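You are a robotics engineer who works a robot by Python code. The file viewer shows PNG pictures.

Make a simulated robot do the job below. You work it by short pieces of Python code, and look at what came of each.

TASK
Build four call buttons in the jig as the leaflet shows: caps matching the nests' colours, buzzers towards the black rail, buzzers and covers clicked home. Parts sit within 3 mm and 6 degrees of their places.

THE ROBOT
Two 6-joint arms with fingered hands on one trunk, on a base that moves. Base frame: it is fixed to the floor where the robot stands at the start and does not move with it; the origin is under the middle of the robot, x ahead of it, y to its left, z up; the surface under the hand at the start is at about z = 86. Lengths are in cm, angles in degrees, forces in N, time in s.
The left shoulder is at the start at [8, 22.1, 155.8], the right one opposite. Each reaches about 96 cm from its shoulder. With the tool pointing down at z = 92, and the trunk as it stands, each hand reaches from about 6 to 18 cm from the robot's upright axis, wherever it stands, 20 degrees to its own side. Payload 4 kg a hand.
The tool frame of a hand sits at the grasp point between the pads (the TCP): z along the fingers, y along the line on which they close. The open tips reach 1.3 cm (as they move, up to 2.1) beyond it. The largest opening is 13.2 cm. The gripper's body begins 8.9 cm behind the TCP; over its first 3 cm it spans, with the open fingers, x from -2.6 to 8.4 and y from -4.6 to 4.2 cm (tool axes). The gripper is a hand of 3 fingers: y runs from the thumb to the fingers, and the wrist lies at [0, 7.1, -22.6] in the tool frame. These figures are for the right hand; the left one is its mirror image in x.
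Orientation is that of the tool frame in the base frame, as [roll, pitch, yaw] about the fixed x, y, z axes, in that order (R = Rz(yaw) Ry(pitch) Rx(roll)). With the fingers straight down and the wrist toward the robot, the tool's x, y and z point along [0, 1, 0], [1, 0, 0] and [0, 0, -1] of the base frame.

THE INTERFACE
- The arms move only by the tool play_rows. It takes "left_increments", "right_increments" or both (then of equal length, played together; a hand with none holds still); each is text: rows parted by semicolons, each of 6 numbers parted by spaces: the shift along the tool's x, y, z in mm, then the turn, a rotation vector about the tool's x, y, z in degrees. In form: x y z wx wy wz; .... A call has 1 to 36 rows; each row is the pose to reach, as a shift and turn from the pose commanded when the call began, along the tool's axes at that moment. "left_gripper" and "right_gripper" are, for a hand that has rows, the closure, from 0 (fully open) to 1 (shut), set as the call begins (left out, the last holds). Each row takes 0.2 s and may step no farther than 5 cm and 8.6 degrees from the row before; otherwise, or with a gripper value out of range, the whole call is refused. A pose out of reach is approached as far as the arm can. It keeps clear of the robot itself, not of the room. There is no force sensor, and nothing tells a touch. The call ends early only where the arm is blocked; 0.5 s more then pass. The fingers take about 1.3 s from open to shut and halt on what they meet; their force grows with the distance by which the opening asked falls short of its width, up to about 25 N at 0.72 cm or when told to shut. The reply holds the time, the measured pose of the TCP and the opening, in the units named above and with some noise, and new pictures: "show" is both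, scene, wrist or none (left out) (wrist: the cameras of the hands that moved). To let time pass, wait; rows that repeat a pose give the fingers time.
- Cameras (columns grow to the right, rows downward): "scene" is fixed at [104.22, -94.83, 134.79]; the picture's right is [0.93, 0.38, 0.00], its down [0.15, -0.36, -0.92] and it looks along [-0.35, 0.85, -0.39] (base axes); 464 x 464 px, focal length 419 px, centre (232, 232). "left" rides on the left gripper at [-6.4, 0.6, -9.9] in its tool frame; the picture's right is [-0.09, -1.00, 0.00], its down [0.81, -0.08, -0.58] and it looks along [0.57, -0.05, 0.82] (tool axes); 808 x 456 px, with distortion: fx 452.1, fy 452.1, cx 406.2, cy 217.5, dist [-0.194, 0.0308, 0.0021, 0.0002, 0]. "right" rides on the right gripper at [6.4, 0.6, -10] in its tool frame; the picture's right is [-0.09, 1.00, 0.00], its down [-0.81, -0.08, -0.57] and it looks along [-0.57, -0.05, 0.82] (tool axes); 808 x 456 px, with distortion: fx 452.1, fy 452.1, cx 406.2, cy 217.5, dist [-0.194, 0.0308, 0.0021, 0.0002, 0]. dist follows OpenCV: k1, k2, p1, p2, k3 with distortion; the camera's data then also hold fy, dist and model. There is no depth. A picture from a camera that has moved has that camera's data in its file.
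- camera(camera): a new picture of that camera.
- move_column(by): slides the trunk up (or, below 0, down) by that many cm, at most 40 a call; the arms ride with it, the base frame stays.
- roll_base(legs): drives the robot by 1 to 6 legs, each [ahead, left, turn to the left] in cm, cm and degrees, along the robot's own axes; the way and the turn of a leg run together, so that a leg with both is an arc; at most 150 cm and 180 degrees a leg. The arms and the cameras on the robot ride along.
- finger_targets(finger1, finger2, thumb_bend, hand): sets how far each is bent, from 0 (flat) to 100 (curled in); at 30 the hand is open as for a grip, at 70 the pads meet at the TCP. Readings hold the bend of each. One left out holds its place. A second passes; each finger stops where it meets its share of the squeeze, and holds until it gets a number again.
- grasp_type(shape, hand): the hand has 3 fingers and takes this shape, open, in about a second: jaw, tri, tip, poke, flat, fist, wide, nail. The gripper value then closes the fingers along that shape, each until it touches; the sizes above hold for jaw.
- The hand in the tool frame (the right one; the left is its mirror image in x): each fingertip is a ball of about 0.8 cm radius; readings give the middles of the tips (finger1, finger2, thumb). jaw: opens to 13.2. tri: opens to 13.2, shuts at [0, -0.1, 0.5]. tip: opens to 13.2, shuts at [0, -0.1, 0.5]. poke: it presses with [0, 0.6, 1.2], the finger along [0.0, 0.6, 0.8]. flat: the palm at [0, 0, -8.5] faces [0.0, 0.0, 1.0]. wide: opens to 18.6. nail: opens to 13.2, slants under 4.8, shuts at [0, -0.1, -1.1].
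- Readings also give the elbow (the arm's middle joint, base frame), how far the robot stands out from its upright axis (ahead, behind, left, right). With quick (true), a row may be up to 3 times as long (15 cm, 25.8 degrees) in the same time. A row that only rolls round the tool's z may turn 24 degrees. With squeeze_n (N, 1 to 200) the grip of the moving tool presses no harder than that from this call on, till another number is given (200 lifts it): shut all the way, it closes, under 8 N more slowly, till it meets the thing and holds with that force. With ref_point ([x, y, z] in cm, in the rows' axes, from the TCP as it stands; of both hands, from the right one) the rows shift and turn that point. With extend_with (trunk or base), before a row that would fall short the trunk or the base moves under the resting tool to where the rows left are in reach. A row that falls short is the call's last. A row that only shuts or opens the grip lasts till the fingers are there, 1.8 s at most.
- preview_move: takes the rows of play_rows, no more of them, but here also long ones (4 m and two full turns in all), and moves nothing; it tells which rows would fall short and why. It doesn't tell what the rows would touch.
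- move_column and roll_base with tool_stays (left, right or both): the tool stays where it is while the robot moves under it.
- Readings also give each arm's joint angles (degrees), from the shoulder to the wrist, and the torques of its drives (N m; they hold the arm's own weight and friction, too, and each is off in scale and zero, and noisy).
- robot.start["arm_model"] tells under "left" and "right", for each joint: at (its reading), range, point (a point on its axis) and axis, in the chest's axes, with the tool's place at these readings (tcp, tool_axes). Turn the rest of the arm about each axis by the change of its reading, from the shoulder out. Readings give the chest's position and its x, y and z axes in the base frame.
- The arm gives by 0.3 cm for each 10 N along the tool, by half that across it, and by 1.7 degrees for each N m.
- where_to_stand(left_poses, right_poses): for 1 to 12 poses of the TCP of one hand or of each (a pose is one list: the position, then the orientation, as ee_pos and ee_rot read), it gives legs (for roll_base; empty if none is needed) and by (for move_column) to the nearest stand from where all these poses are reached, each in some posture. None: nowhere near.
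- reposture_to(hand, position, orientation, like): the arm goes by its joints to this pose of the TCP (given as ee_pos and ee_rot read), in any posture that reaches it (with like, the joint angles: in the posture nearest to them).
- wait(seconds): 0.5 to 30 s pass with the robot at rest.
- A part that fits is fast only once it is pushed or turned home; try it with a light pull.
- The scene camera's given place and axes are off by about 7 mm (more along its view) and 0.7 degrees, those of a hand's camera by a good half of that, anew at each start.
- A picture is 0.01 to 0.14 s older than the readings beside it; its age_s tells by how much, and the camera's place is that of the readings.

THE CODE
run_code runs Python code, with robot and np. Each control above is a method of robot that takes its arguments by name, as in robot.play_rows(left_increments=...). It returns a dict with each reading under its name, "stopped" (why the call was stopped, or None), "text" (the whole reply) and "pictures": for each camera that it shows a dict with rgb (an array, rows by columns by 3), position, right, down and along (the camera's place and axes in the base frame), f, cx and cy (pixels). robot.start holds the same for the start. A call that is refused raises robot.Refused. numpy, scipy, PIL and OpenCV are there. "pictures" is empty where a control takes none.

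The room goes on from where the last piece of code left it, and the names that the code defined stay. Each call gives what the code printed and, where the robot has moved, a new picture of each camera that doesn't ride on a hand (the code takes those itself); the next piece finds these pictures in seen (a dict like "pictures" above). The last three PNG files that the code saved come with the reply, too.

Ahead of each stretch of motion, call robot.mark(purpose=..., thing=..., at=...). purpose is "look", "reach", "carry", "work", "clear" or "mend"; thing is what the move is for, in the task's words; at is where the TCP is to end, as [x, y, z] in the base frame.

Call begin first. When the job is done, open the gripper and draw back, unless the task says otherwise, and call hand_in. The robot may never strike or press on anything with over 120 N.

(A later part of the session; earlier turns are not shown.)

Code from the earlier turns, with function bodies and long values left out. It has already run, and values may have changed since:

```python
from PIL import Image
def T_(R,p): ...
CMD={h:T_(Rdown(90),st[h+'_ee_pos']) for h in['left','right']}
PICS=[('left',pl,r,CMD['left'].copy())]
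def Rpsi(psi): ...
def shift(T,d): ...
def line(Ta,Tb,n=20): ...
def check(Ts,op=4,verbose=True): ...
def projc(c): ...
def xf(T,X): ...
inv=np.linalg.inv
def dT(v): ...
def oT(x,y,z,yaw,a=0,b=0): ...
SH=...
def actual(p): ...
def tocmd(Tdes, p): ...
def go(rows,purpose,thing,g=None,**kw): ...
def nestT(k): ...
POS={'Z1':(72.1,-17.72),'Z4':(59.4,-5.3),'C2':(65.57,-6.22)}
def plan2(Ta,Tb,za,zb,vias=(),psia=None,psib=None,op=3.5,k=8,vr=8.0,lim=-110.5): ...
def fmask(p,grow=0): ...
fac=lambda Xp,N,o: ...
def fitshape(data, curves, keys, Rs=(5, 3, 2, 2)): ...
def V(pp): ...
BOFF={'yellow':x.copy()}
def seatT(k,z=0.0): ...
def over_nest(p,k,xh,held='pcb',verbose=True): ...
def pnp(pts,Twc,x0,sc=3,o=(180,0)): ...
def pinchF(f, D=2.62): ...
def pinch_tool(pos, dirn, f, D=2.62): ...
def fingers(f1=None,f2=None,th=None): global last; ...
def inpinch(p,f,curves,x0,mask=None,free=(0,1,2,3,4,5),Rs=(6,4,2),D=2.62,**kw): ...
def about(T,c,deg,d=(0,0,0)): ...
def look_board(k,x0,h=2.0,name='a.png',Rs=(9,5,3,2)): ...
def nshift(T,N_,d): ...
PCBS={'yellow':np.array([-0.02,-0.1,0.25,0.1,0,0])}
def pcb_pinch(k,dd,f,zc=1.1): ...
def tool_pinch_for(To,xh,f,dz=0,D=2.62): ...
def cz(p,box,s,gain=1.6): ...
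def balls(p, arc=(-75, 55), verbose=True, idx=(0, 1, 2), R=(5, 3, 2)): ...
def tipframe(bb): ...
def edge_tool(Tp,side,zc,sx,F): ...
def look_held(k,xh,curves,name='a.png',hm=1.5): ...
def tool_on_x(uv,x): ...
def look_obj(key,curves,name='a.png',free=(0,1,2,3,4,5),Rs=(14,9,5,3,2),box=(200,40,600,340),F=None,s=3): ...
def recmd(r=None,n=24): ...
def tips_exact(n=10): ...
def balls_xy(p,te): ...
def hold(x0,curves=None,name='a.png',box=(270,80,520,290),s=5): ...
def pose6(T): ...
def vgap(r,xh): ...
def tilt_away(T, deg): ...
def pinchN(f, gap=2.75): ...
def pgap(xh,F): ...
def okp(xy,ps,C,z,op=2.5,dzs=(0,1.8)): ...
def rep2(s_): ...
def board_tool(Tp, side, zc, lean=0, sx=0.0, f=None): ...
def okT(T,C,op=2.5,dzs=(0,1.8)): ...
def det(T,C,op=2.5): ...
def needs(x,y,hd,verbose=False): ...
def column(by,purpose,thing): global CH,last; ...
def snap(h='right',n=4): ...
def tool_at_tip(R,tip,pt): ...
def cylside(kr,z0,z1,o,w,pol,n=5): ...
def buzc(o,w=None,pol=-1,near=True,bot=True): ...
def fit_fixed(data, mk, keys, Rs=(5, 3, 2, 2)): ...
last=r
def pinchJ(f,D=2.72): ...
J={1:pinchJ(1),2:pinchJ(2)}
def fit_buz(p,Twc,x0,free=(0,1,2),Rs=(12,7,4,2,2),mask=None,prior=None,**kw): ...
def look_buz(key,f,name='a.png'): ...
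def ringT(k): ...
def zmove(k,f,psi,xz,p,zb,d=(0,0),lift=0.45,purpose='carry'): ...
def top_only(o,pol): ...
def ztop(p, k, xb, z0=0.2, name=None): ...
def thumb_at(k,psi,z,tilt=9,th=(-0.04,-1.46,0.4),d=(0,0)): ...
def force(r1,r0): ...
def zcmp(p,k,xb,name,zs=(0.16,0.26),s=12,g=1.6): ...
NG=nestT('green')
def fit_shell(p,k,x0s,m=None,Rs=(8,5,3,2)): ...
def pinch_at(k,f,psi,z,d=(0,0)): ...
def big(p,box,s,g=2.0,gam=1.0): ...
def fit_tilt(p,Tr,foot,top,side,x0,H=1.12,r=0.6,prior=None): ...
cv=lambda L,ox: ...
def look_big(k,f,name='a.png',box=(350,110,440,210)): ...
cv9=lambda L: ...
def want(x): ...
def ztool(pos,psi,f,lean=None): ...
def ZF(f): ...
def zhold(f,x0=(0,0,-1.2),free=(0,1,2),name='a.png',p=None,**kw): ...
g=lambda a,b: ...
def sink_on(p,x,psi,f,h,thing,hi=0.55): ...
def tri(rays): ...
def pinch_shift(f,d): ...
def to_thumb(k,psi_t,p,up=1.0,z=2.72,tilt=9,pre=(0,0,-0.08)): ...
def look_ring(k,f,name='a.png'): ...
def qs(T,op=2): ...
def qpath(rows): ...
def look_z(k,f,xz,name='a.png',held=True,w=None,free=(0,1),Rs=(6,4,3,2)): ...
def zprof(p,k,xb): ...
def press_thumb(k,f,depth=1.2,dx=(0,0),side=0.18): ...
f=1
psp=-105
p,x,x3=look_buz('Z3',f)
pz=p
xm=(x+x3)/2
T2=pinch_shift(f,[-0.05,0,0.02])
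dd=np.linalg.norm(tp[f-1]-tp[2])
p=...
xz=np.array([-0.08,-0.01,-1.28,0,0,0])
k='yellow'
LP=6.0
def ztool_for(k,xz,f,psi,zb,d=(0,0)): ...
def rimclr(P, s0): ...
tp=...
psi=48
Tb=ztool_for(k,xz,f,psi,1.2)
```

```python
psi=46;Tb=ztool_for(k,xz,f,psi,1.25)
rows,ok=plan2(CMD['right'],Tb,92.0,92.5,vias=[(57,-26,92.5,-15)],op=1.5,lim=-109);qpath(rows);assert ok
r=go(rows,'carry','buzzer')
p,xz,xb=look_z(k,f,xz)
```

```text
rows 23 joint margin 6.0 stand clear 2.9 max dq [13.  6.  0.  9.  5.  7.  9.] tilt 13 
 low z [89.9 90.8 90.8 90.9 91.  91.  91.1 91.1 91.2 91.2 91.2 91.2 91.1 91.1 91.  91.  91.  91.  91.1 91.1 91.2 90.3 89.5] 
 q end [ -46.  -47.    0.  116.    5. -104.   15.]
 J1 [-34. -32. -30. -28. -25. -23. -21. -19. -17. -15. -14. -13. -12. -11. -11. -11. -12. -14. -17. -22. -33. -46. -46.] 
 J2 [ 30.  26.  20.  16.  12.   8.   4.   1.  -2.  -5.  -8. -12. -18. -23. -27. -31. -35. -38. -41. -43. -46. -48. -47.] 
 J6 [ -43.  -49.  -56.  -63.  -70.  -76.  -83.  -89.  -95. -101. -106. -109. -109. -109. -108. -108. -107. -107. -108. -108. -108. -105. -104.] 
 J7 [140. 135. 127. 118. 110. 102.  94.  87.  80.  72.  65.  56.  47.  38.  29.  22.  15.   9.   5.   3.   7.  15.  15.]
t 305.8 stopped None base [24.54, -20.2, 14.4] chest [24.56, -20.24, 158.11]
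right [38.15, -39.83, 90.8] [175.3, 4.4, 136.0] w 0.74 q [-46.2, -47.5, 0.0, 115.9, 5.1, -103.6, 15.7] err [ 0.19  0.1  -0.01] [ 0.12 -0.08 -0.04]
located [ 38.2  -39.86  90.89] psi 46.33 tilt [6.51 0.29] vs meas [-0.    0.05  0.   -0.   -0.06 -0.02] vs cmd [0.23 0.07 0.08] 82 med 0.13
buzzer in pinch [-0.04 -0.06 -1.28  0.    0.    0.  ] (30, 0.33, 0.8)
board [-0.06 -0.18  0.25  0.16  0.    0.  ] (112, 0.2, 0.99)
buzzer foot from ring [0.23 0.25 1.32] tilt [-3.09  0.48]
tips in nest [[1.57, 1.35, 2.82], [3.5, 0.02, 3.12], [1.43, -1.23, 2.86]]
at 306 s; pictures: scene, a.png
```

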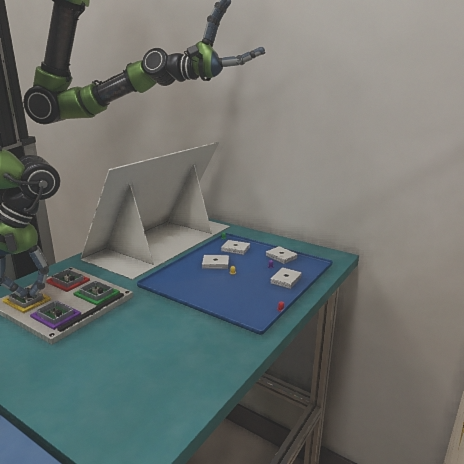

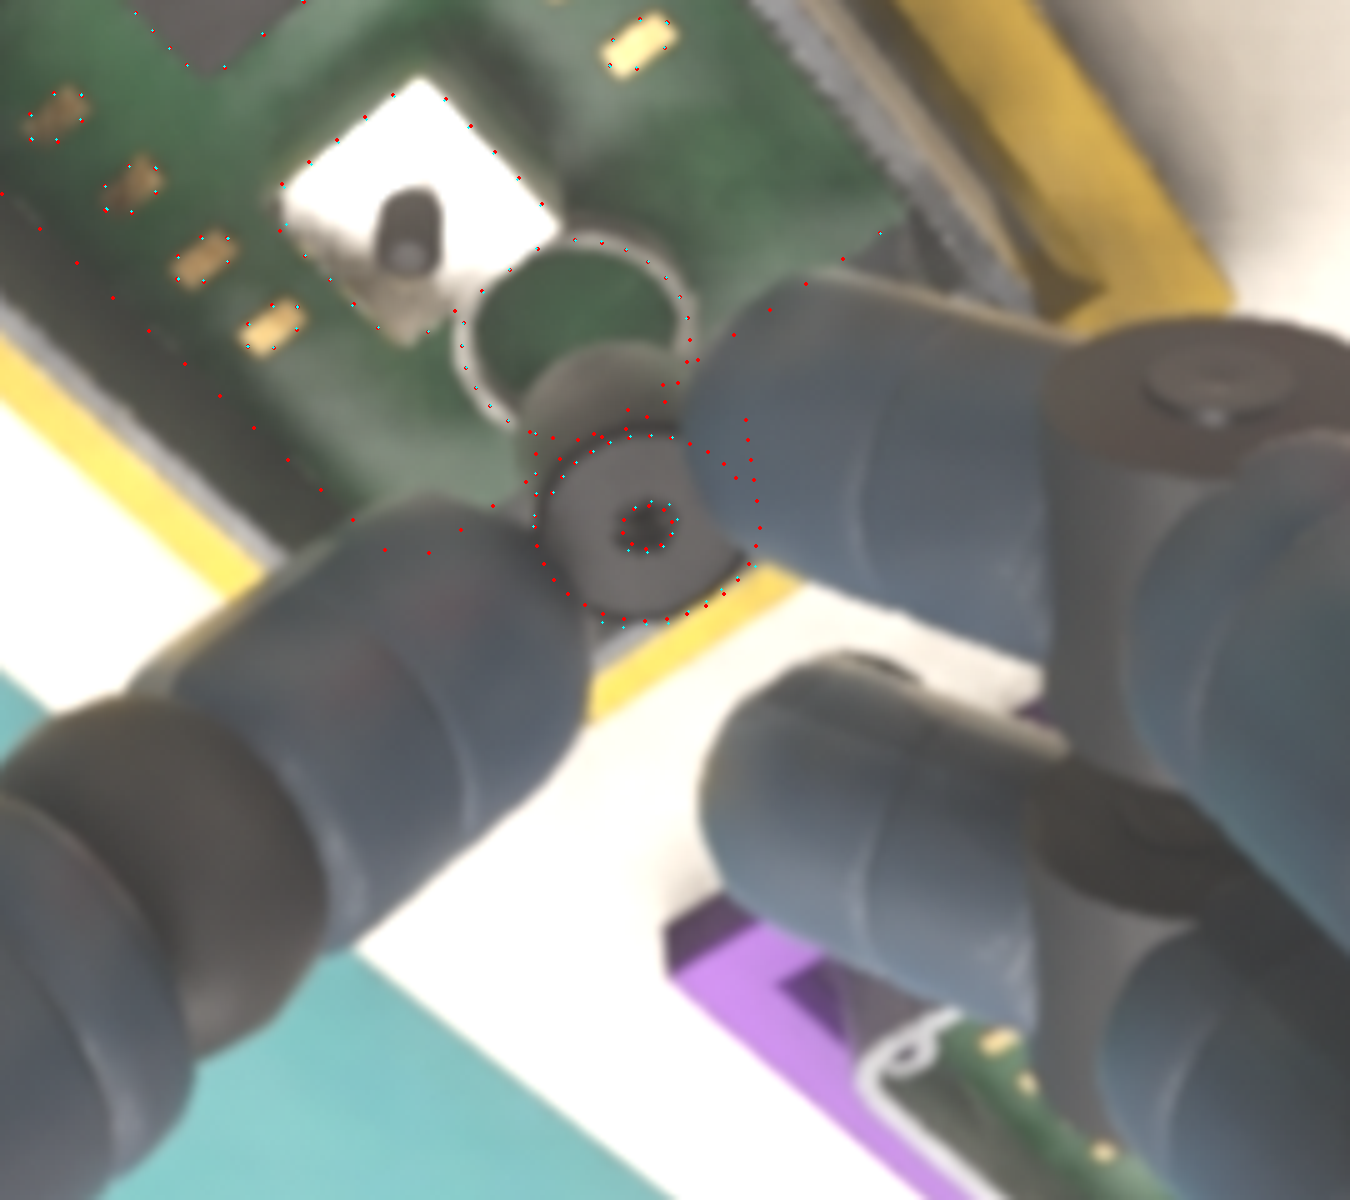

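```python
PCBS[k][:4]=xb[:4];pY=p
box=(355,125,425,205);big(pY,box,12,1.8).save('a.png')
cv5=lambda L:[((a+.5)/5-.5+260,(b+.5)/5-.5+70) for a,b in L]
foot=cv5([(620,342),(660,347),(575,352),(540,380),(520,420),(516,460)]);top=cv5([(650,421),(600,429),(560,456),(536,500),(533,530),(600,622),(650,626),(700,608),(745,565)])
for z0 in(1.25,1.32,1.4):
    x,e,cs=fit_tilt(pY,ringT(k),foot,top,[],np.array([.2,.2,z0,0,0.]),H=1.13,prior=30);print(x.round(2),np.sqrt((e**2).mean()).round(2))
```

```text
[ 0.27  0.06  1.26 -7.65 -3.9 ] 0.38
[ 0.24  0.09  1.33 -7.83 -4.01] 0.29
[ 0.21  0.11  1.4  -8.13 -4.3 ] 0.23
at 306 s; pictures: a.png
```

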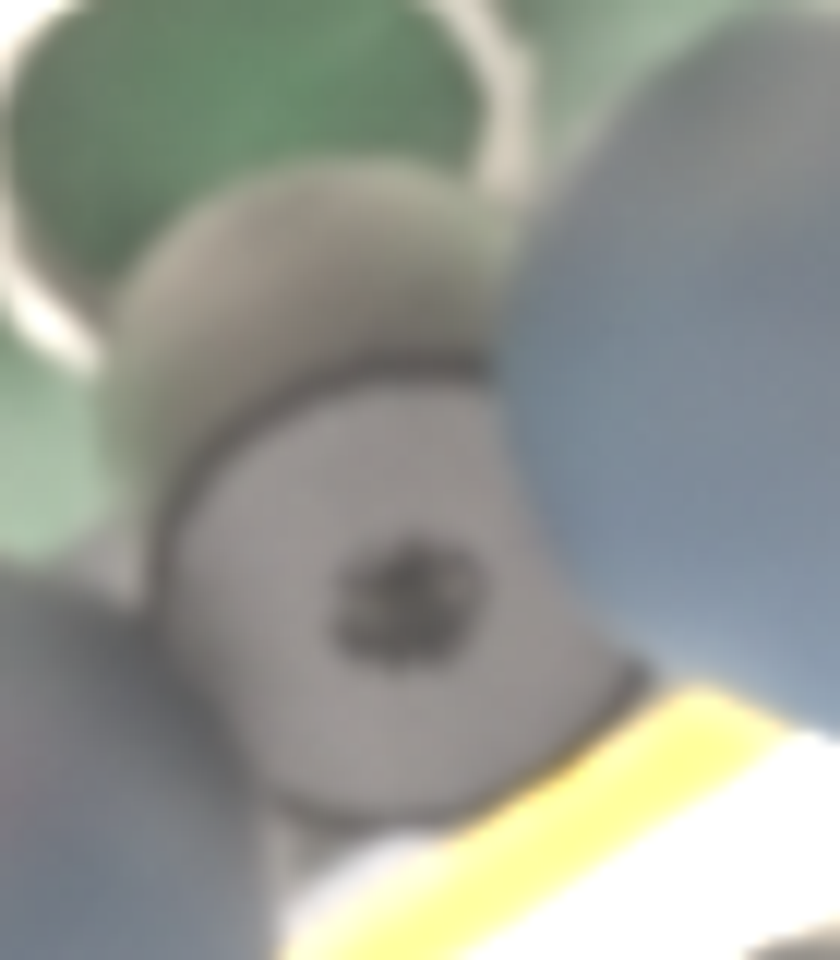

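```python
x,e,cs=fit_tilt(pY,ringT(k),foot,top,[],np.array([.2,.2,1.33,0,0.]),H=1.13,prior=30)
Hh=inv(actual(pY))@ringT(k)@oT(x[0],x[1],x[2],0,x[3],x[4])
def footpos(p,xb):
    Tr=nestT(k)@oT(*xb[:4])@T_(np.eye(3),[SH['rx'],0,0]);R=inv(Tr)@actual(p)@Hh;print('foot from ring (tilted fit)',R[:3,3],np.degrees(R[:2,2]));return R[:3,3]
T0=CMD['right'].copy();d=np.array([-x[0],-x[1],0.75-x[2]])
go([nshift(T0,NG,d*[1,1,.5]),nshift(T0,NG,d)],'carry','buzzer')
p,xz,xb=look_z(k,f,xz);fp=footpos(p,xb)
```

```text
t 306.5 stopped None base [24.54, -20.2, 14.4] chest [24.6, -20.29, 158.11]
right [37.8, -39.94, 90.15] [175.3, 4.5, 136.0] w 0.74 q [-49.0, -47.4, 0.0, 114.8, 6.7, -102.3, 18.4] err [ 0.09  0.03 -0.07] [ 0.12 -0.18 -0.05]
located [ 37.92 -39.97  90.29] psi 46.34 tilt [6.54 0.27] vs meas [-0.11  0.13  0.04 -0.04 -0.07 -0.  ] vs cmd [ 0.2  -0.    0.06] 83 med 0.14
buzzer in pinch [-0.05 -0.03 -1.28  0.    0.    0.  ] (31, 0.41, 0.84)
board [-0.06 -0.18  0.25  0.16  0.    0.  ] (106, 0.26, 0.99)
buzzer foot from ring [-0.03  0.05  0.73] tilt [-3.12  0.48]
tips in nest [[1.31, 1.18, 2.23], [3.24, -0.15, 2.52], [1.18, -1.4, 2.27]]
foot from ring (tilted fit) [-0.02 -0.07  0.74] [-4.14  7.73]
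at 306 s; pictures: scene, a.png
```

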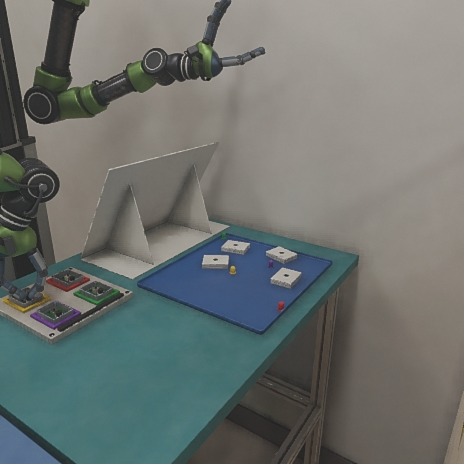

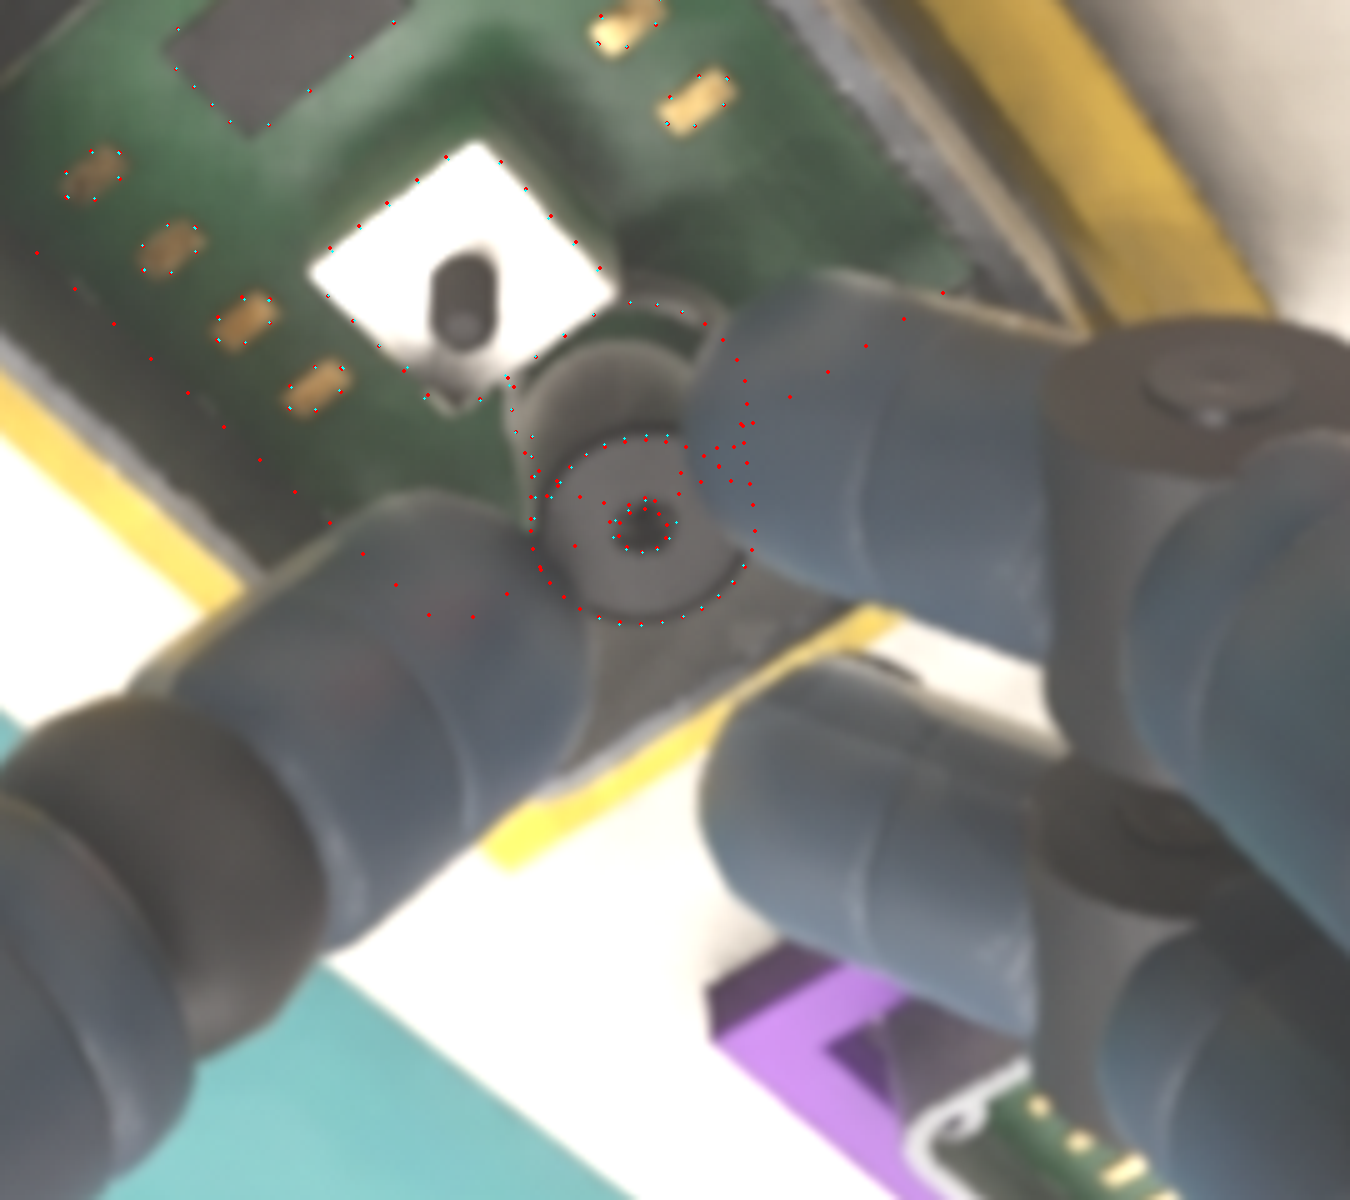

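```python
PCBS[k][:4]=xb[:4]
T0=CMD['right'].copy()
go([nshift(T0,NG,[0.04,0.09,-0.12]),nshift(T0,NG,[0.05,0.1,-0.34])],'carry','buzzer')
p,xz,xb=look_z(k,f,xz);fp=footpos(p,xb)
```

```text
t 307.2 stopped None base [24.54, -20.2, 14.4] chest [24.57, -20.24, 158.12]
right [37.76, -39.86, 89.95] [175.2, 4.5, 136.0] w 0.78 q [-49.2, -46.9, 0.0, 114.2, 6.7, -102.1, 18.6] err [-0.02  0.02  0.07] [ 0.02 -0.18 -0.05]
located [ 37.98 -39.78  90.04] psi 46.34 tilt [6.64 0.3 ] vs meas [-0.03  0.21 -0.05 -0.06 -0.03  0.01] vs cmd [0.19 0.1  0.16] 83 med 0.11
buzzer in pinch [-0.05 -0.04 -1.28  0.    0.    0.  ] (31, 0.45, 0.84)
board [-0.05 -0.09  0.25  1.44  0.    0.  ] (98, 0.3, 0.93)
buzzer foot from ring [-0.01  0.13  0.48] tilt [-3.2   0.51]
tips in nest [[1.33, 1.38, 1.98], [3.27, -0.17, 2.41], [1.2, -1.2, 2.02]]
foot from ring (tilted fit) [-0.01 -0.    0.49] [-4.06  7.78]
at 307 s; pictures: scene, a.png
```

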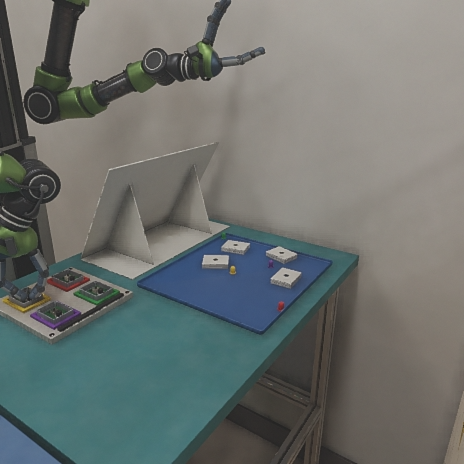

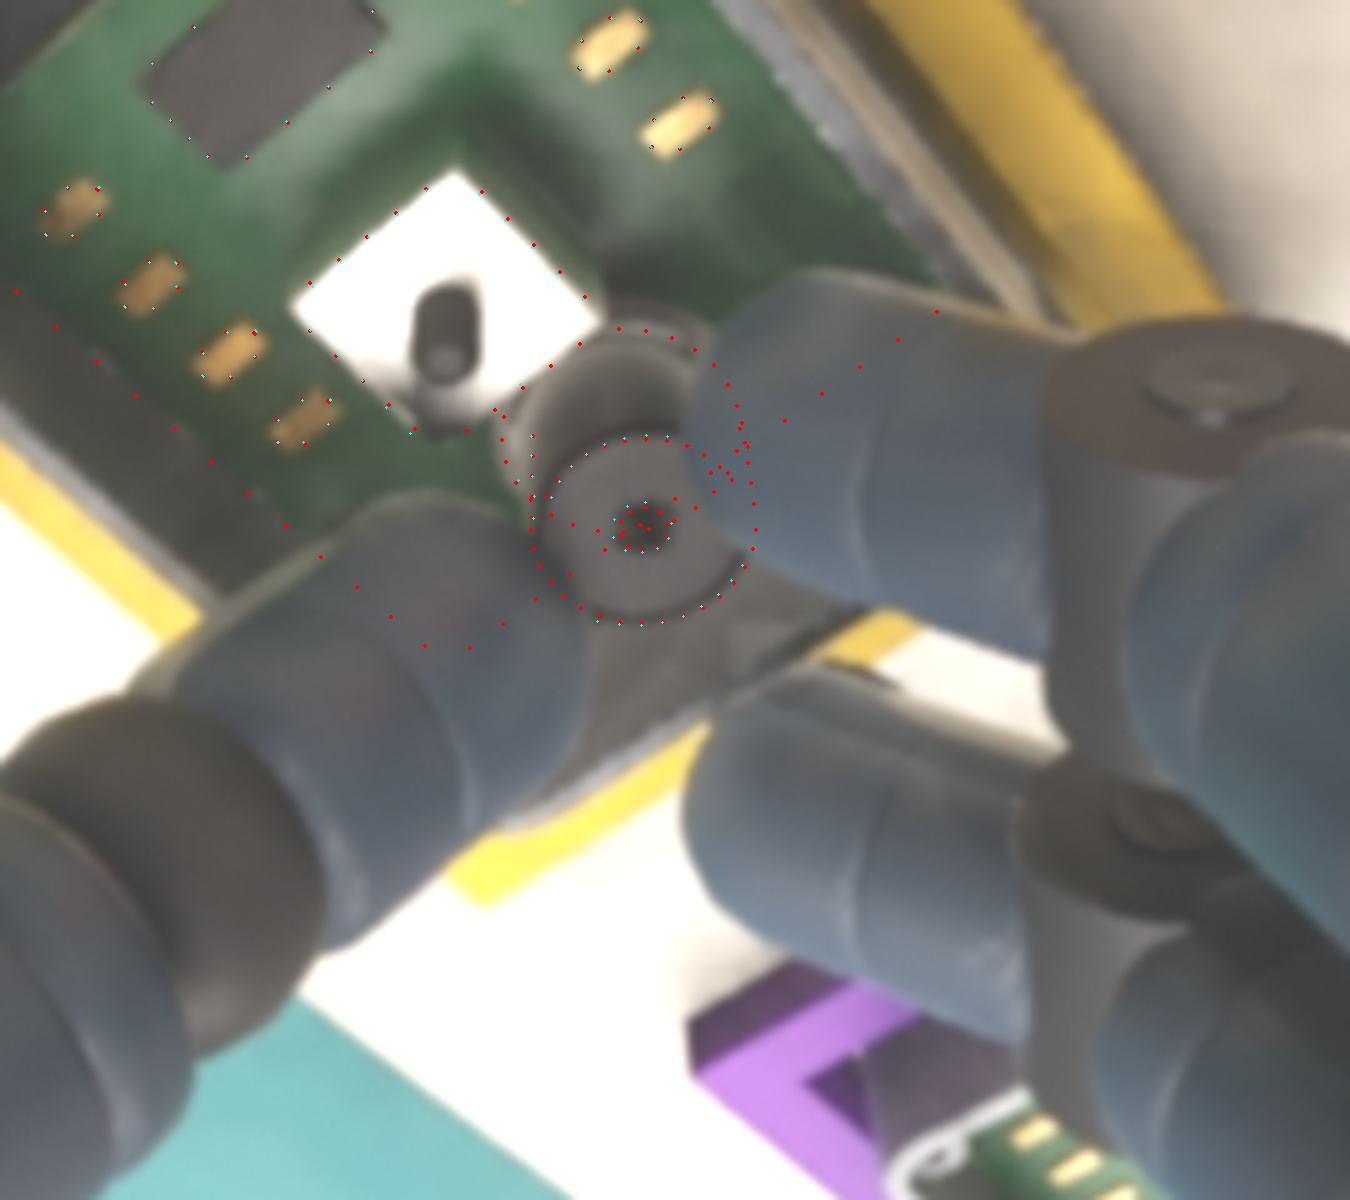

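```python
PCBS[k][:4]=xb[:4];pIn=p
T0=CMD['right'].copy();T1=nshift(T0@J[1]@dT([0,0,0,0,-4.5,0])@inv(J[1]),NG,[0,-0.06,-0.02])
print('idle tip z',xf(T0,[-1.2,1,.42])[0][2],xf(T1,[-1.2,1,.42])[0][2]);check([T0,T1],1.5)
go([T1],'carry','buzzer')
p,xz,xb=look_z(k,f,xz);fp=footpos(p,xb)
```

```text
idle tip z 89.64181350202092 89.77953603152515
rows 2 joint margin 12.8 stand clear 10.7 max dq [19.  0.  0.  0.  7.  3. 20.] tilt 11 
 low z [88.6 88.5] 
 q end [-67. -47.   0. 114.  13. -99.  36.]
t 308.0 stopped None base [24.54, -20.2, 14.4] chest [24.72, -20.26, 158.13]
right [37.88, -39.84, 90.0] [173.1, 8.4, 135.7] w 0.72 q [-69.4, -47.0, 0.0, 114.2, 14.1, -98.3, 38.8] err [0.15 0.09 0.1 ] [-0.06 -0.05  0.04]
located [ 37.98 -39.86  90.  ] psi 46.79 tilt [10.83 -0.96] vs meas [-0.05  0.06  0.02  0.   -0.06 -0.06] vs cmd [0.24 0.06 0.1 ] 84 med 0.10
buzzer in pinch [-0.05 -0.02 -1.28  0.    0.    0.  ] (29, 0.39, 0.83)
board [ 0.05 -0.16  0.25  1.07  0.    0.  ] (98, 0.25, 0.98)
buzzer foot from ring [0.04 0.09 0.41] tilt [-7.59  0.93]
tips in nest [[1.39, 1.3, 1.89], [3.25, -0.12, 2.32], [1.25, -1.28, 1.94]]
foot from ring (tilted fit) [ 0.05 -0.02  0.43] [-8.45  8.19]
at 308 s; pictures: scene, a.png
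```

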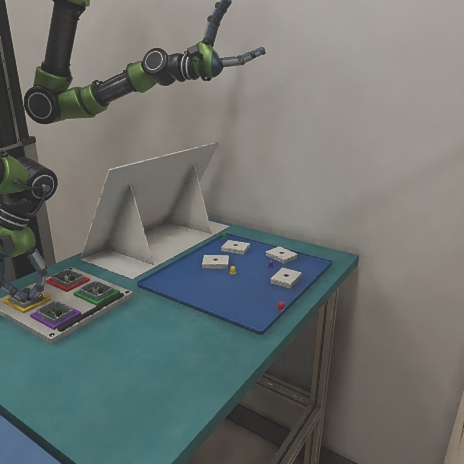

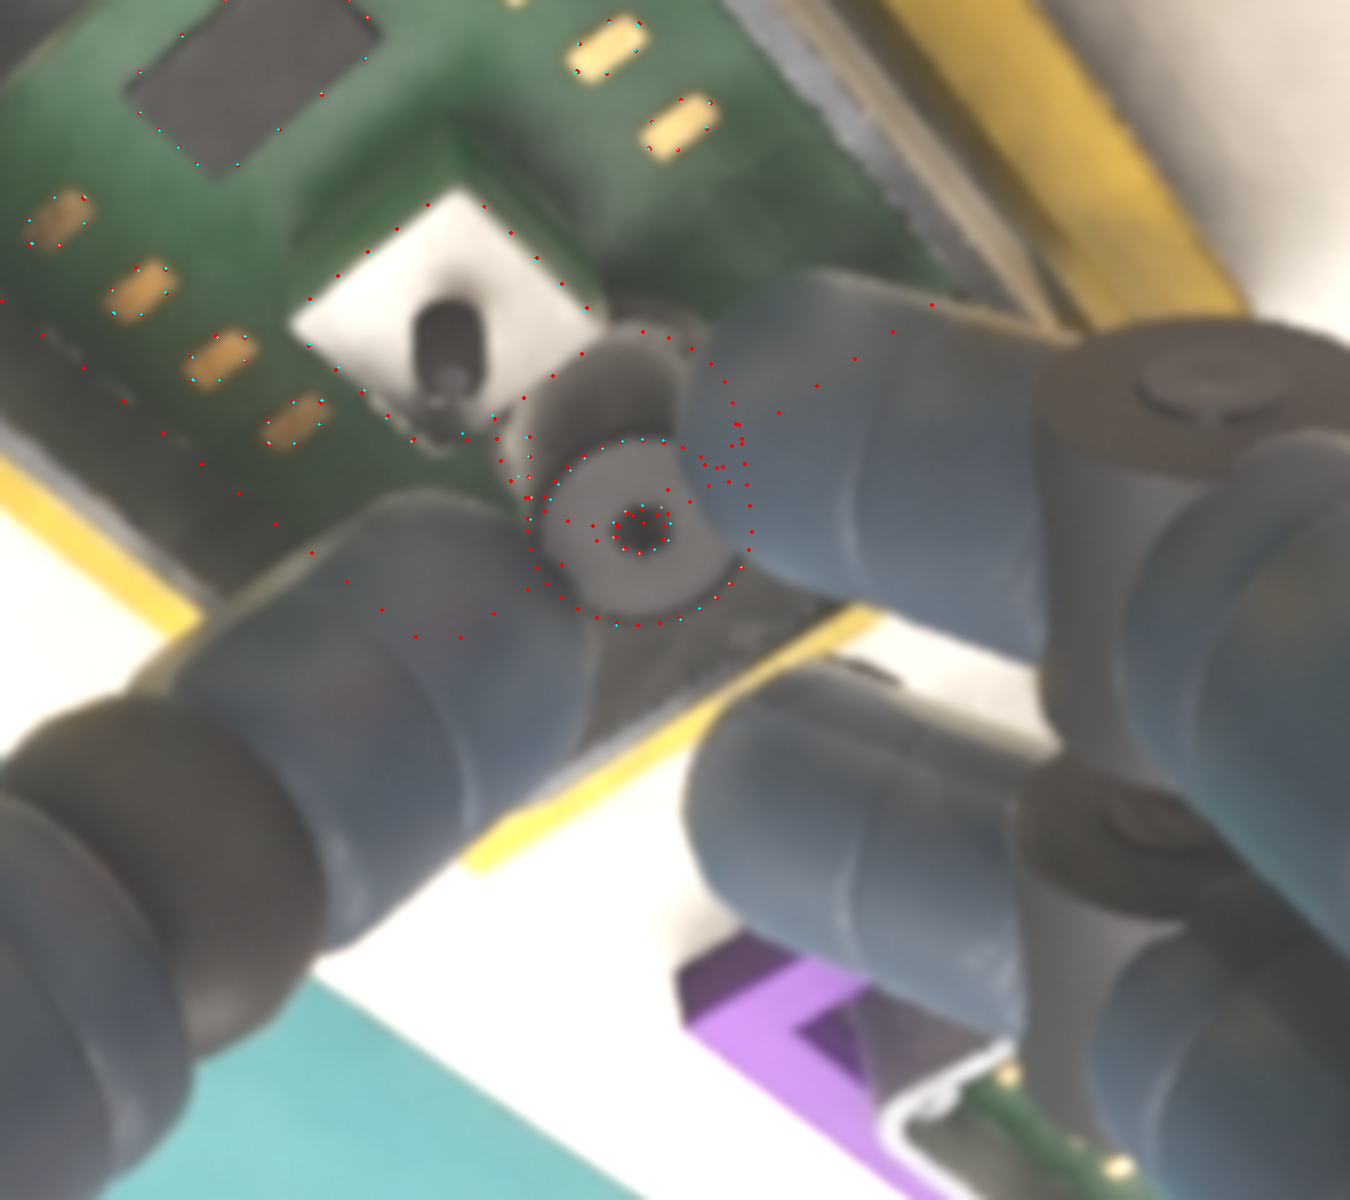

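```python
PCBS[k][:4]=xb[:4];pIn=p
T0=shift(CMD['right'],[0,0,0.15])
go([T0],'carry','buzzer')
r=go([T0,T0,shift(T0,[0,0,0.45]),shift(T0,[0,0,0.95])],'work','buzzer',g=0.9,squeeze_n=200)
pP0,xb=look_ring(k,f)
```

```text
t 308.6 stopped None base [24.54, -20.2, 14.4] chest [24.63, -20.28, 158.01]
right [37.82, -39.97, 89.99] [173.1, 8.4, 135.7] w 0.74 q [-69.0, -47.1, 0.0, 114.3, 14.0, -98.5, 38.4] err [ 0.09 -0.04 -0.06] [-0.06 -0.05  0.04]
t 310.4 stopped None base [24.54, -20.2, 14.4] chest [24.61, -20.28, 158.02]
right [37.82, -39.94, 91.02] [173.4, 8.4, 135.7] w 1.28 q [-68.8, -47.8, 0.0, 116.2, 14.0, -99.8, 38.6] err [ 0.09 -0.01  0.02] [ 0.24 -0.05  0.04]
located [ 37.93 -39.89  91.03] psi 46.73 tilt [10.66 -1.04] vs meas [ 0.    0.16  0.05 -0.05 -0.05 -0.04] vs cmd [0.19 0.04 0.03] 81 med 0.14
board [ 0.01 -0.17  0.25  0.61  0.    0.  ] (118, 0.19, 1.0)
tips from ring [[0.05, 1.77, 2.77], [2.05, 0.27, 3.13], [-0.53, -1.48, 2.7]] [66.0, 66.0, 66.0] pinch [-0.18  0.09  2.7 ]
hole y 0.044 z 0.297 n12 | far y 0.043 z 0.352 n15 | near y 0.018 z 0.156 n14
at 310 s; pictures: scene, a.png
```

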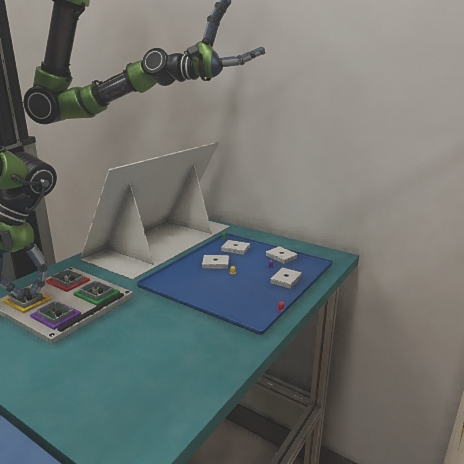

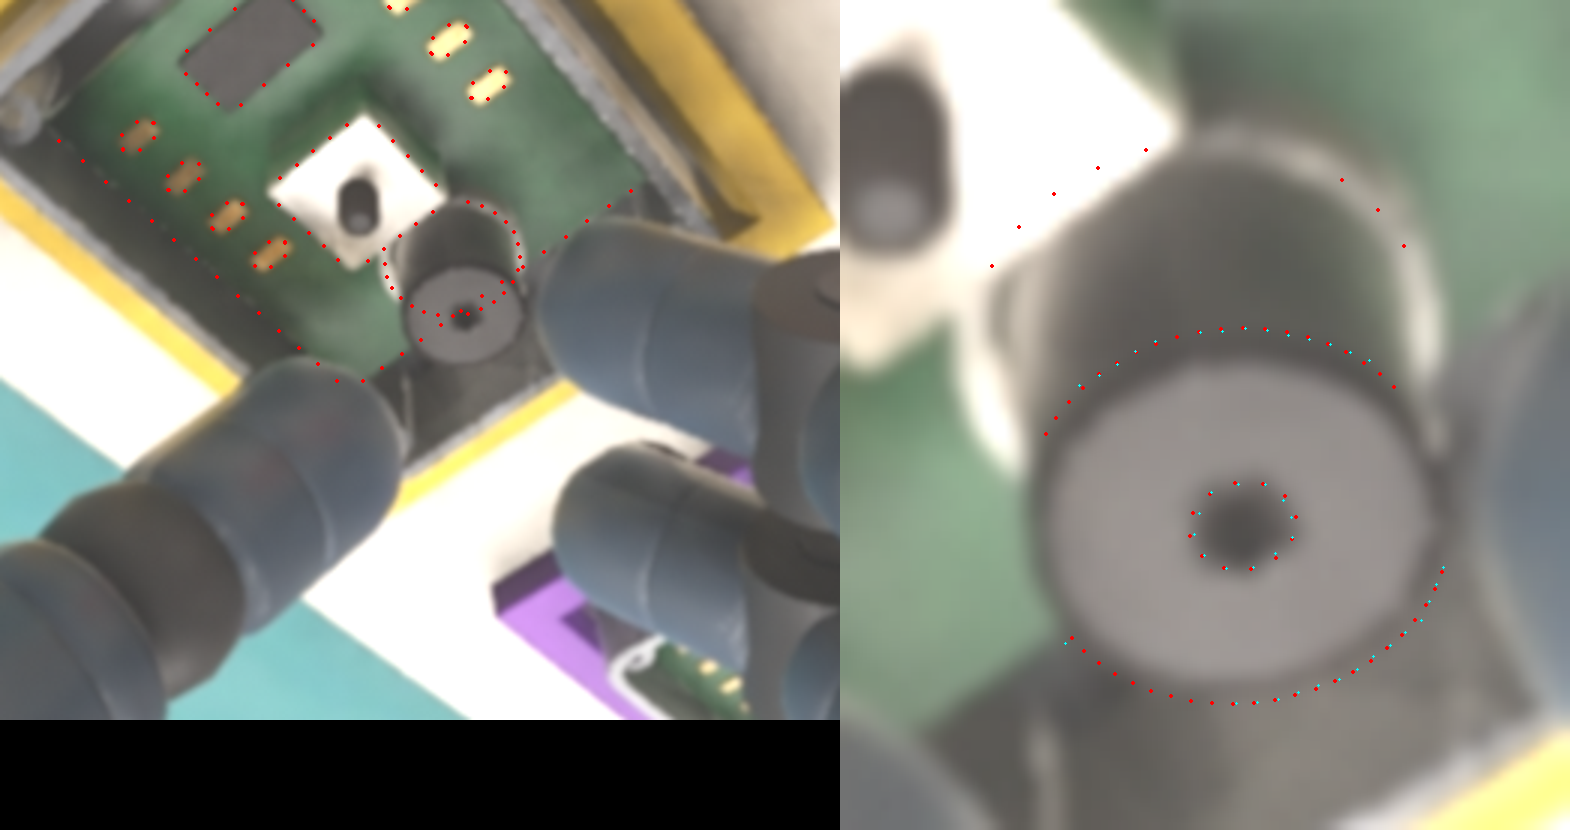

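```python
PCBS[k][:4]=xb[:4];th=(0,-1.56,0.41)
T0=CMD['right'].copy();Td=thumb_at(k,50,2.72,11,th);Td=shift(Td,0.12*Rpsi(50)[:,1]);Tc=tocmd(Td,pP0);L_=line(T0,Tc,4)
rows=[shift(L_[1],[0,0,0.15]),shift(L_[2],[0,0,0.15]),Tc];assert check(rows,1.6)
print('thumb z',[round(xf(inv(ringT(k))@T,th)[0][2],2) for T in rows])
r=go(rows,'work','buzzer')
pP,xb=look_ring(k,f)
```

```text
rows 3 joint margin 15.7 stand clear 11.8 max dq [13.  1.  0.  1.  5.  1. 14.] tilt 11 
 low z [89.8 89.8 89.7] 
 q end [-36. -50.   0. 118.   0. -97.   0.]
thumb z [np.float64(2.79), np.float64(2.81), np.float64(2.69)]
t 311.8 stopped None base [24.54, -20.19, 14.4] chest [24.61, -20.27, 158.02]
right [38.46, -38.57, 91.12] [169.1, -0.2, 140.2] w 1.37 q [-37.0, -50.1, 0.0, 117.7, 0.8, -96.7, 1.2] err [-0.01  0.03 -0.08] [ 0.22  0.14 -0.17]
located [ 38.57 -38.52  91.15] psi 50.13 tilt [6.89 8.42] vs meas [-0.    0.09  0.04 -0.   -0.06  0.01] vs cmd [ 0.09  0.08 -0.05] 91 med 0.08
board [-0.02 -0.16  0.25  0.71  0.    0.  ] (132, 0.25, 0.96)
tips from ring [[0.25, 3.24, 3.19], [2.36, 2.02, 3.09], [-0.04, -0.07, 2.66]] [66.0, 66.0, 66.0] pinch [0.14 1.57 2.91]
hole y -0.055 z 0.071 n0 | far y -0.055 z 0.071 n0 | near y 0.021 z 0.195 n15
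at 312 s; pictures: scene, a.png
```

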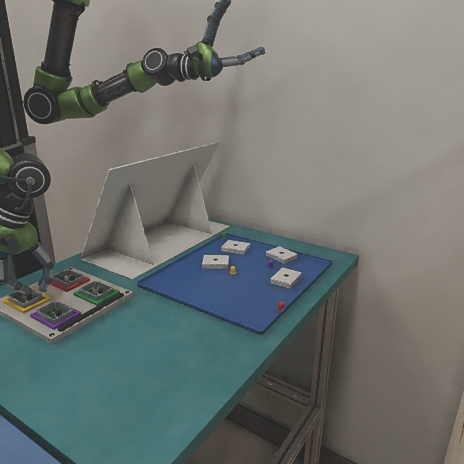

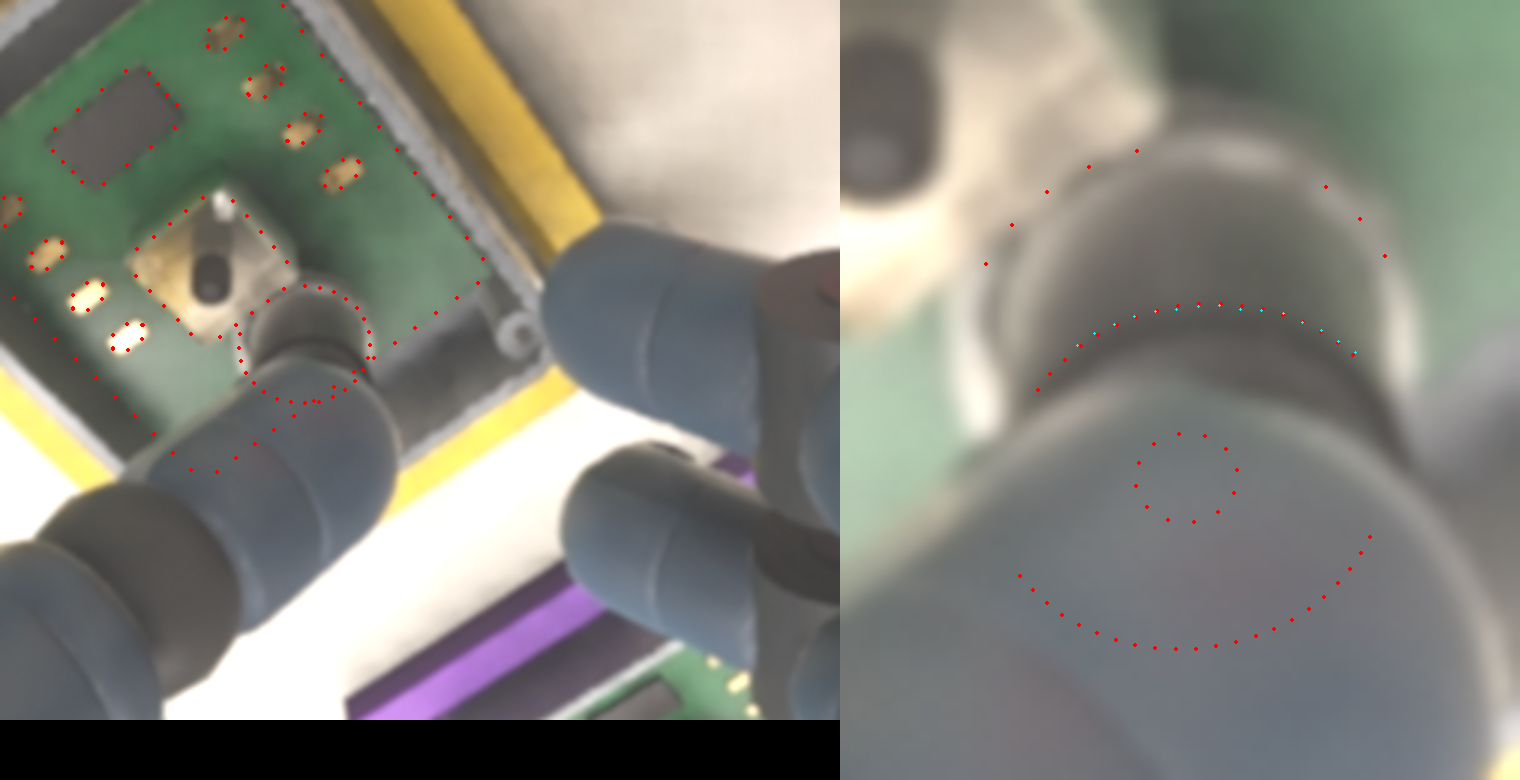

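```python
PCBS[k][:4]=xb[:4]
Tp0=CMD['right'].copy();r0=last;back=-Rpsi(50)[:,1]
P=lambda s,b:shift(nshift(Tp0,NG,[0.03,0.04,-s*1.18]),back*b*0.15)
r=go([P(.25,.25),P(.5,.45),P(.75,.72),P(1,1)],'work','buzzer');force(r,r0)
pQ,_=look_ring(k,f,'a.png')
r=go([P(.75,.72),P(.5,.3),P(.25,0),P(-.1,0),P(-.6,0),P(-1.3,0)],'work','buzzer')
pS3,xb=look_ring(k,f,'b.png')
```

```text
t 313.1 stopped None base [24.54, -20.2, 14.4] chest [24.61, -20.24, 158.22]
right [38.2, -38.78, 90.59] [169.5, 0.1, 140.0] w 1.25 q [-36.9, -49.8, 0.0, 116.6, 0.7, -96.3, 1.2] err [-0.22 -0.1   0.57] [ 0.62 -0.19 -0.03]
dtau [ 1.68  4.57  0.03 -2.15  0.15  1.27 -0.2 ] F [-3.6 -5.5 17.3] Jz [ 0.    0.01  0.27  0.   -0.03  0.  ]
located [ 38.33 -38.76  90.62] psi 50.14 tilt [6.76 7.98] vs meas [-0.06  0.04  0.04  0.02 -0.01 -0.07] vs cmd [-0.08 -0.08  0.61] 75 med 0.08
board [-0.   -0.04  0.25  0.88  0.    0.  ] (128, 0.21, 0.95)
tips from ring [[0.06, 2.84, 2.66], [2.17, 1.61, 2.56], [-0.09, -0.16, 2.4]] [66.0, 66.0, 67.0] pinch [-0.06  1.16  2.38]
hole y 0.035 z 0.113 n0 | far y 0.035 z 0.113 n0 | near y 0.015 z 0.087 n13
t 314.9 stopped None base [24.54, -20.2, 14.4] chest [24.52, -20.24, 158.14]
right [38.33, -38.65, 92.72] [169.1, -0.1, 140.1] w 1.29 q [-36.9, -51.5, 0.0, 121.0, 0.7, -98.7, 1.2] err [-0.18 -0.08 -0.01] [ 0.22  0.02 -0.09]
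located [ 38.48 -38.59  92.86] psi 50.11 tilt [6.9  8.35] vs meas [ 0.    0.16 -0.04 -0.01 -0.04  0.01] vs cmd [-0.03 -0.02  0.13] 88 med 0.11
board [-0.1  -0.19  0.25 -0.02  0.    0.  ] (133, 0.21, 0.91)
tips from ring [[0.22, 3.21, 4.91], [2.35, 2.02, 4.8], [-0.06, -0.11, 4.29]] [66.0, 66.0, 66.0] pinch [0.13 1.53 4.62]
hole y -0.014 z 0.168 n12 | far y 0.072 z 0.382 n11 | near y -0.001 z 0.028 n13
at 315 s; pictures: scene, a.png, b.png
```

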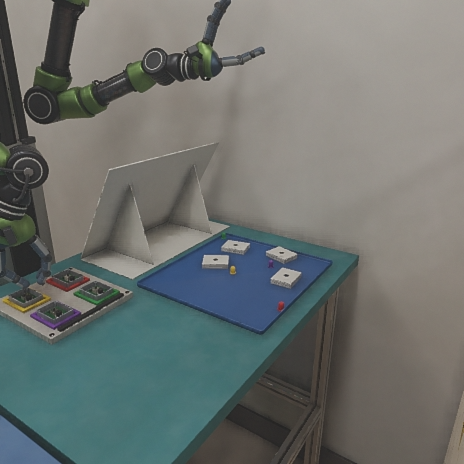

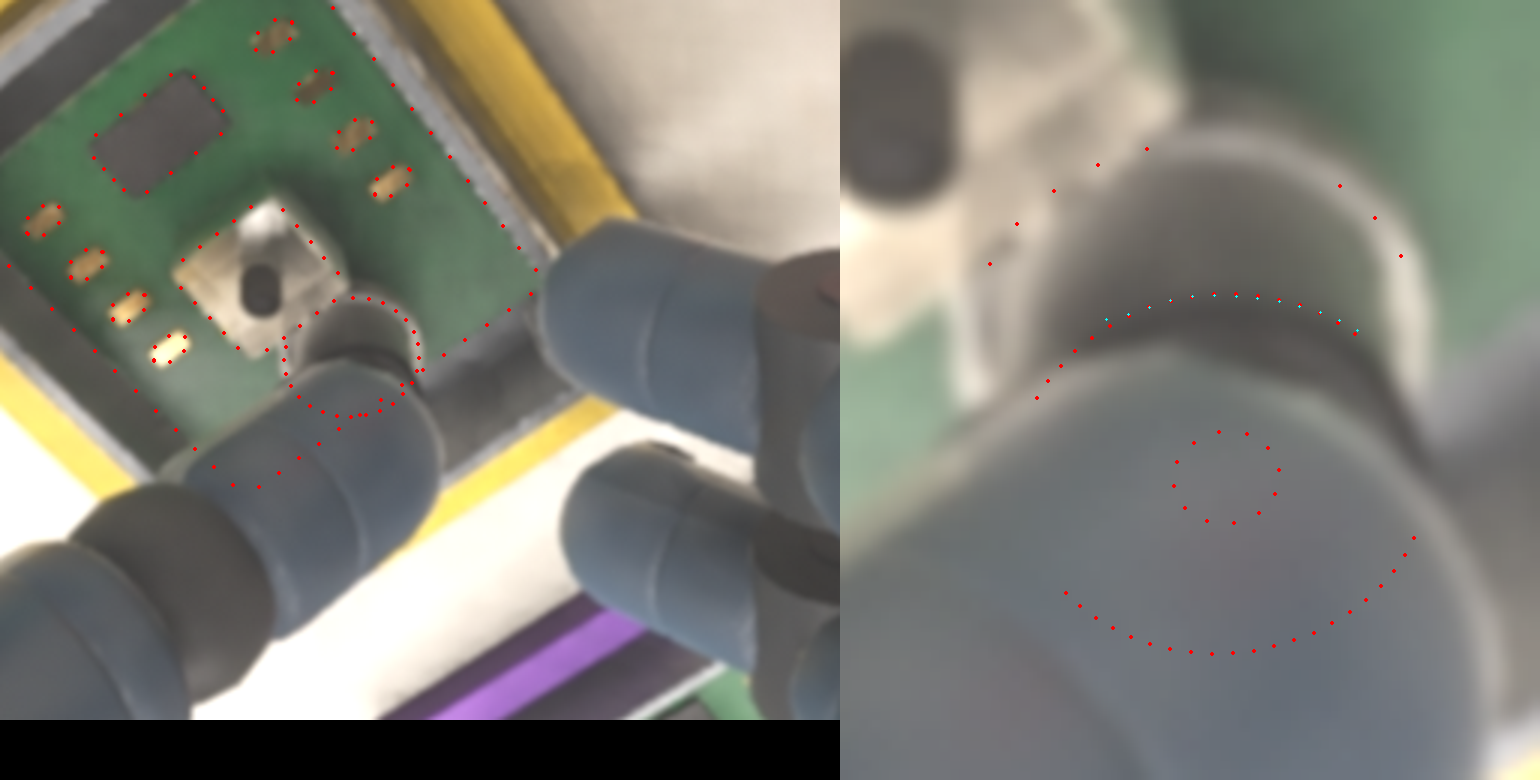

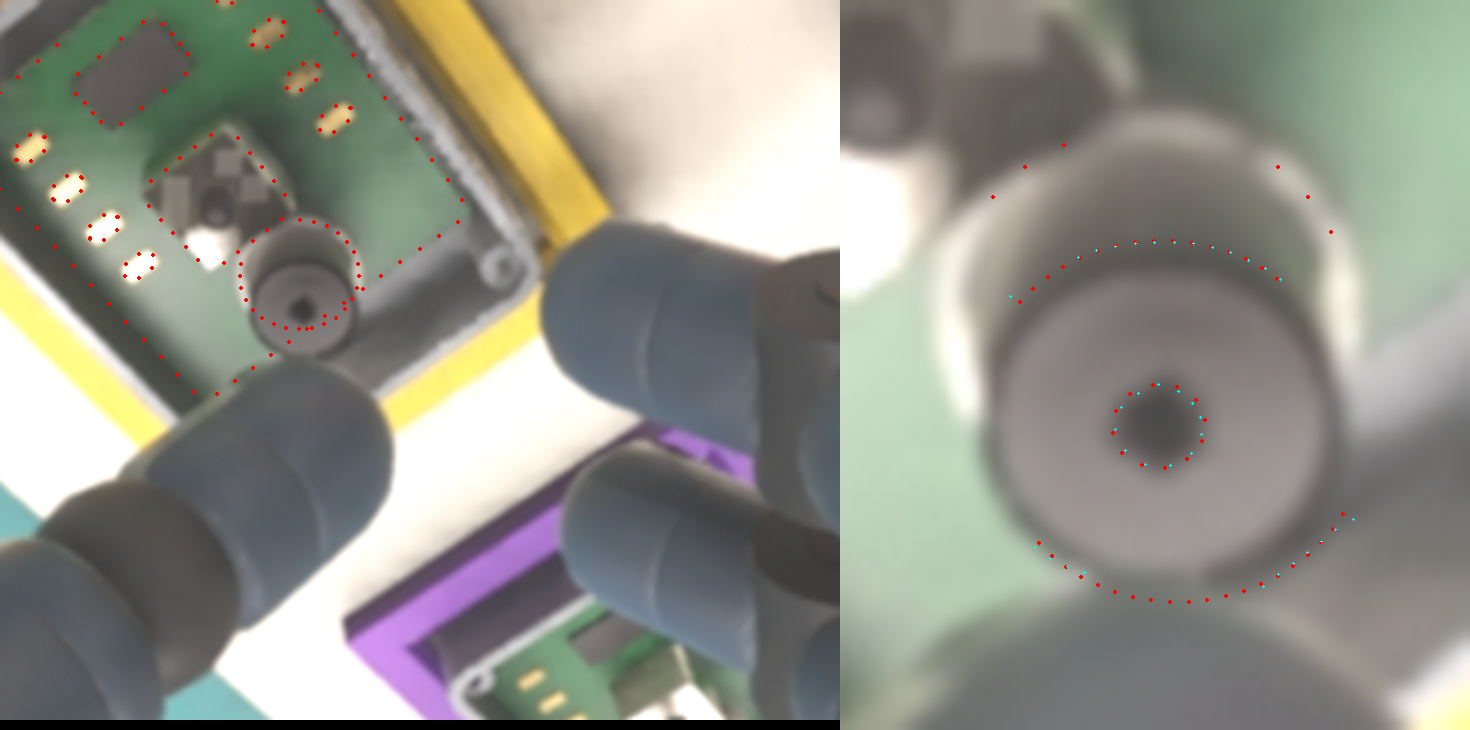

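```python
PCBS[k][:4]=xb[:4]
def views_of(P,rmin=0):
    out=[]
    for i,(h,q,r_,c) in enumerate(PICS):
        if h!='right' or 'meas' not in q:continue
        c_=xf(inv(V(q)),P)[0]
        if c_[2]<3 or np.hypot(c_[0],c_[1])>1.1*c_[2]:continue
        u=projc(c_[None])[0]
        if 30<u[0]<778 and 30<u[1]<426 and not fmask(q,12)[int(u[1]),int(u[0])]:out.append((round(float(np.linalg.norm(c_)),1),i,u))
    return sorted(out,key=lambda a:a[0])
ims=[];CV={}
for nm in('pur','yel','grn','red'):
    vs=views_of([*POS[nm],87.4]);CV[nm]=vs;print(nm,[(d,i) for d,i,u in vs[:10]])
    row=[];used=[]
    for d,i,u in vs:
        if any(abs(i-j)<2 for j in used):continue
        used.append(i);b=(int(u[0])-40,int(u[1])-40,int(u[0])+40,int(u[1])+40);row.append(big(PICS[i][1],b,4,1.3))
        if len(row)==4:break
    ims.append(row);print(used)
W=Image.new('RGB',(1280,1280))
for a,row in enumerate(ims):
    for b,im in enumerate(row):W.paste(im,(320*b,320*a))
W.save('a.png')
```

```text
pur [(13.4, 146), (13.6, 145), (15.1, 144), (15.4, 43), (15.4, 44), (15.4, 147), (17.0, 45), (17.6, 42), (19.7, 81), (26.2, 49)]
[146, 144, 43, 45]
yel [(13.4, 11), (13.5, 12), (13.6, 97), (13.8, 98), (15.1, 99), (15.3, 96), (16.2, 51), (17.0, 54), (18.0, 7), (19.7, 49)]
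[11, 97, 99, 51]
grn [(24.3, 159), (24.3, 162)]
[159, 162]
red [(13.0, 72), (14.5, 75), (15.1, 71), (20.1, 22), (20.1, 24), (20.2, 23), (20.2, 25), (20.2, 26), (20.9, 21), (24.7, 32)]
[72, 75, 22, 24]
at 315 s; pictures: a.png
```

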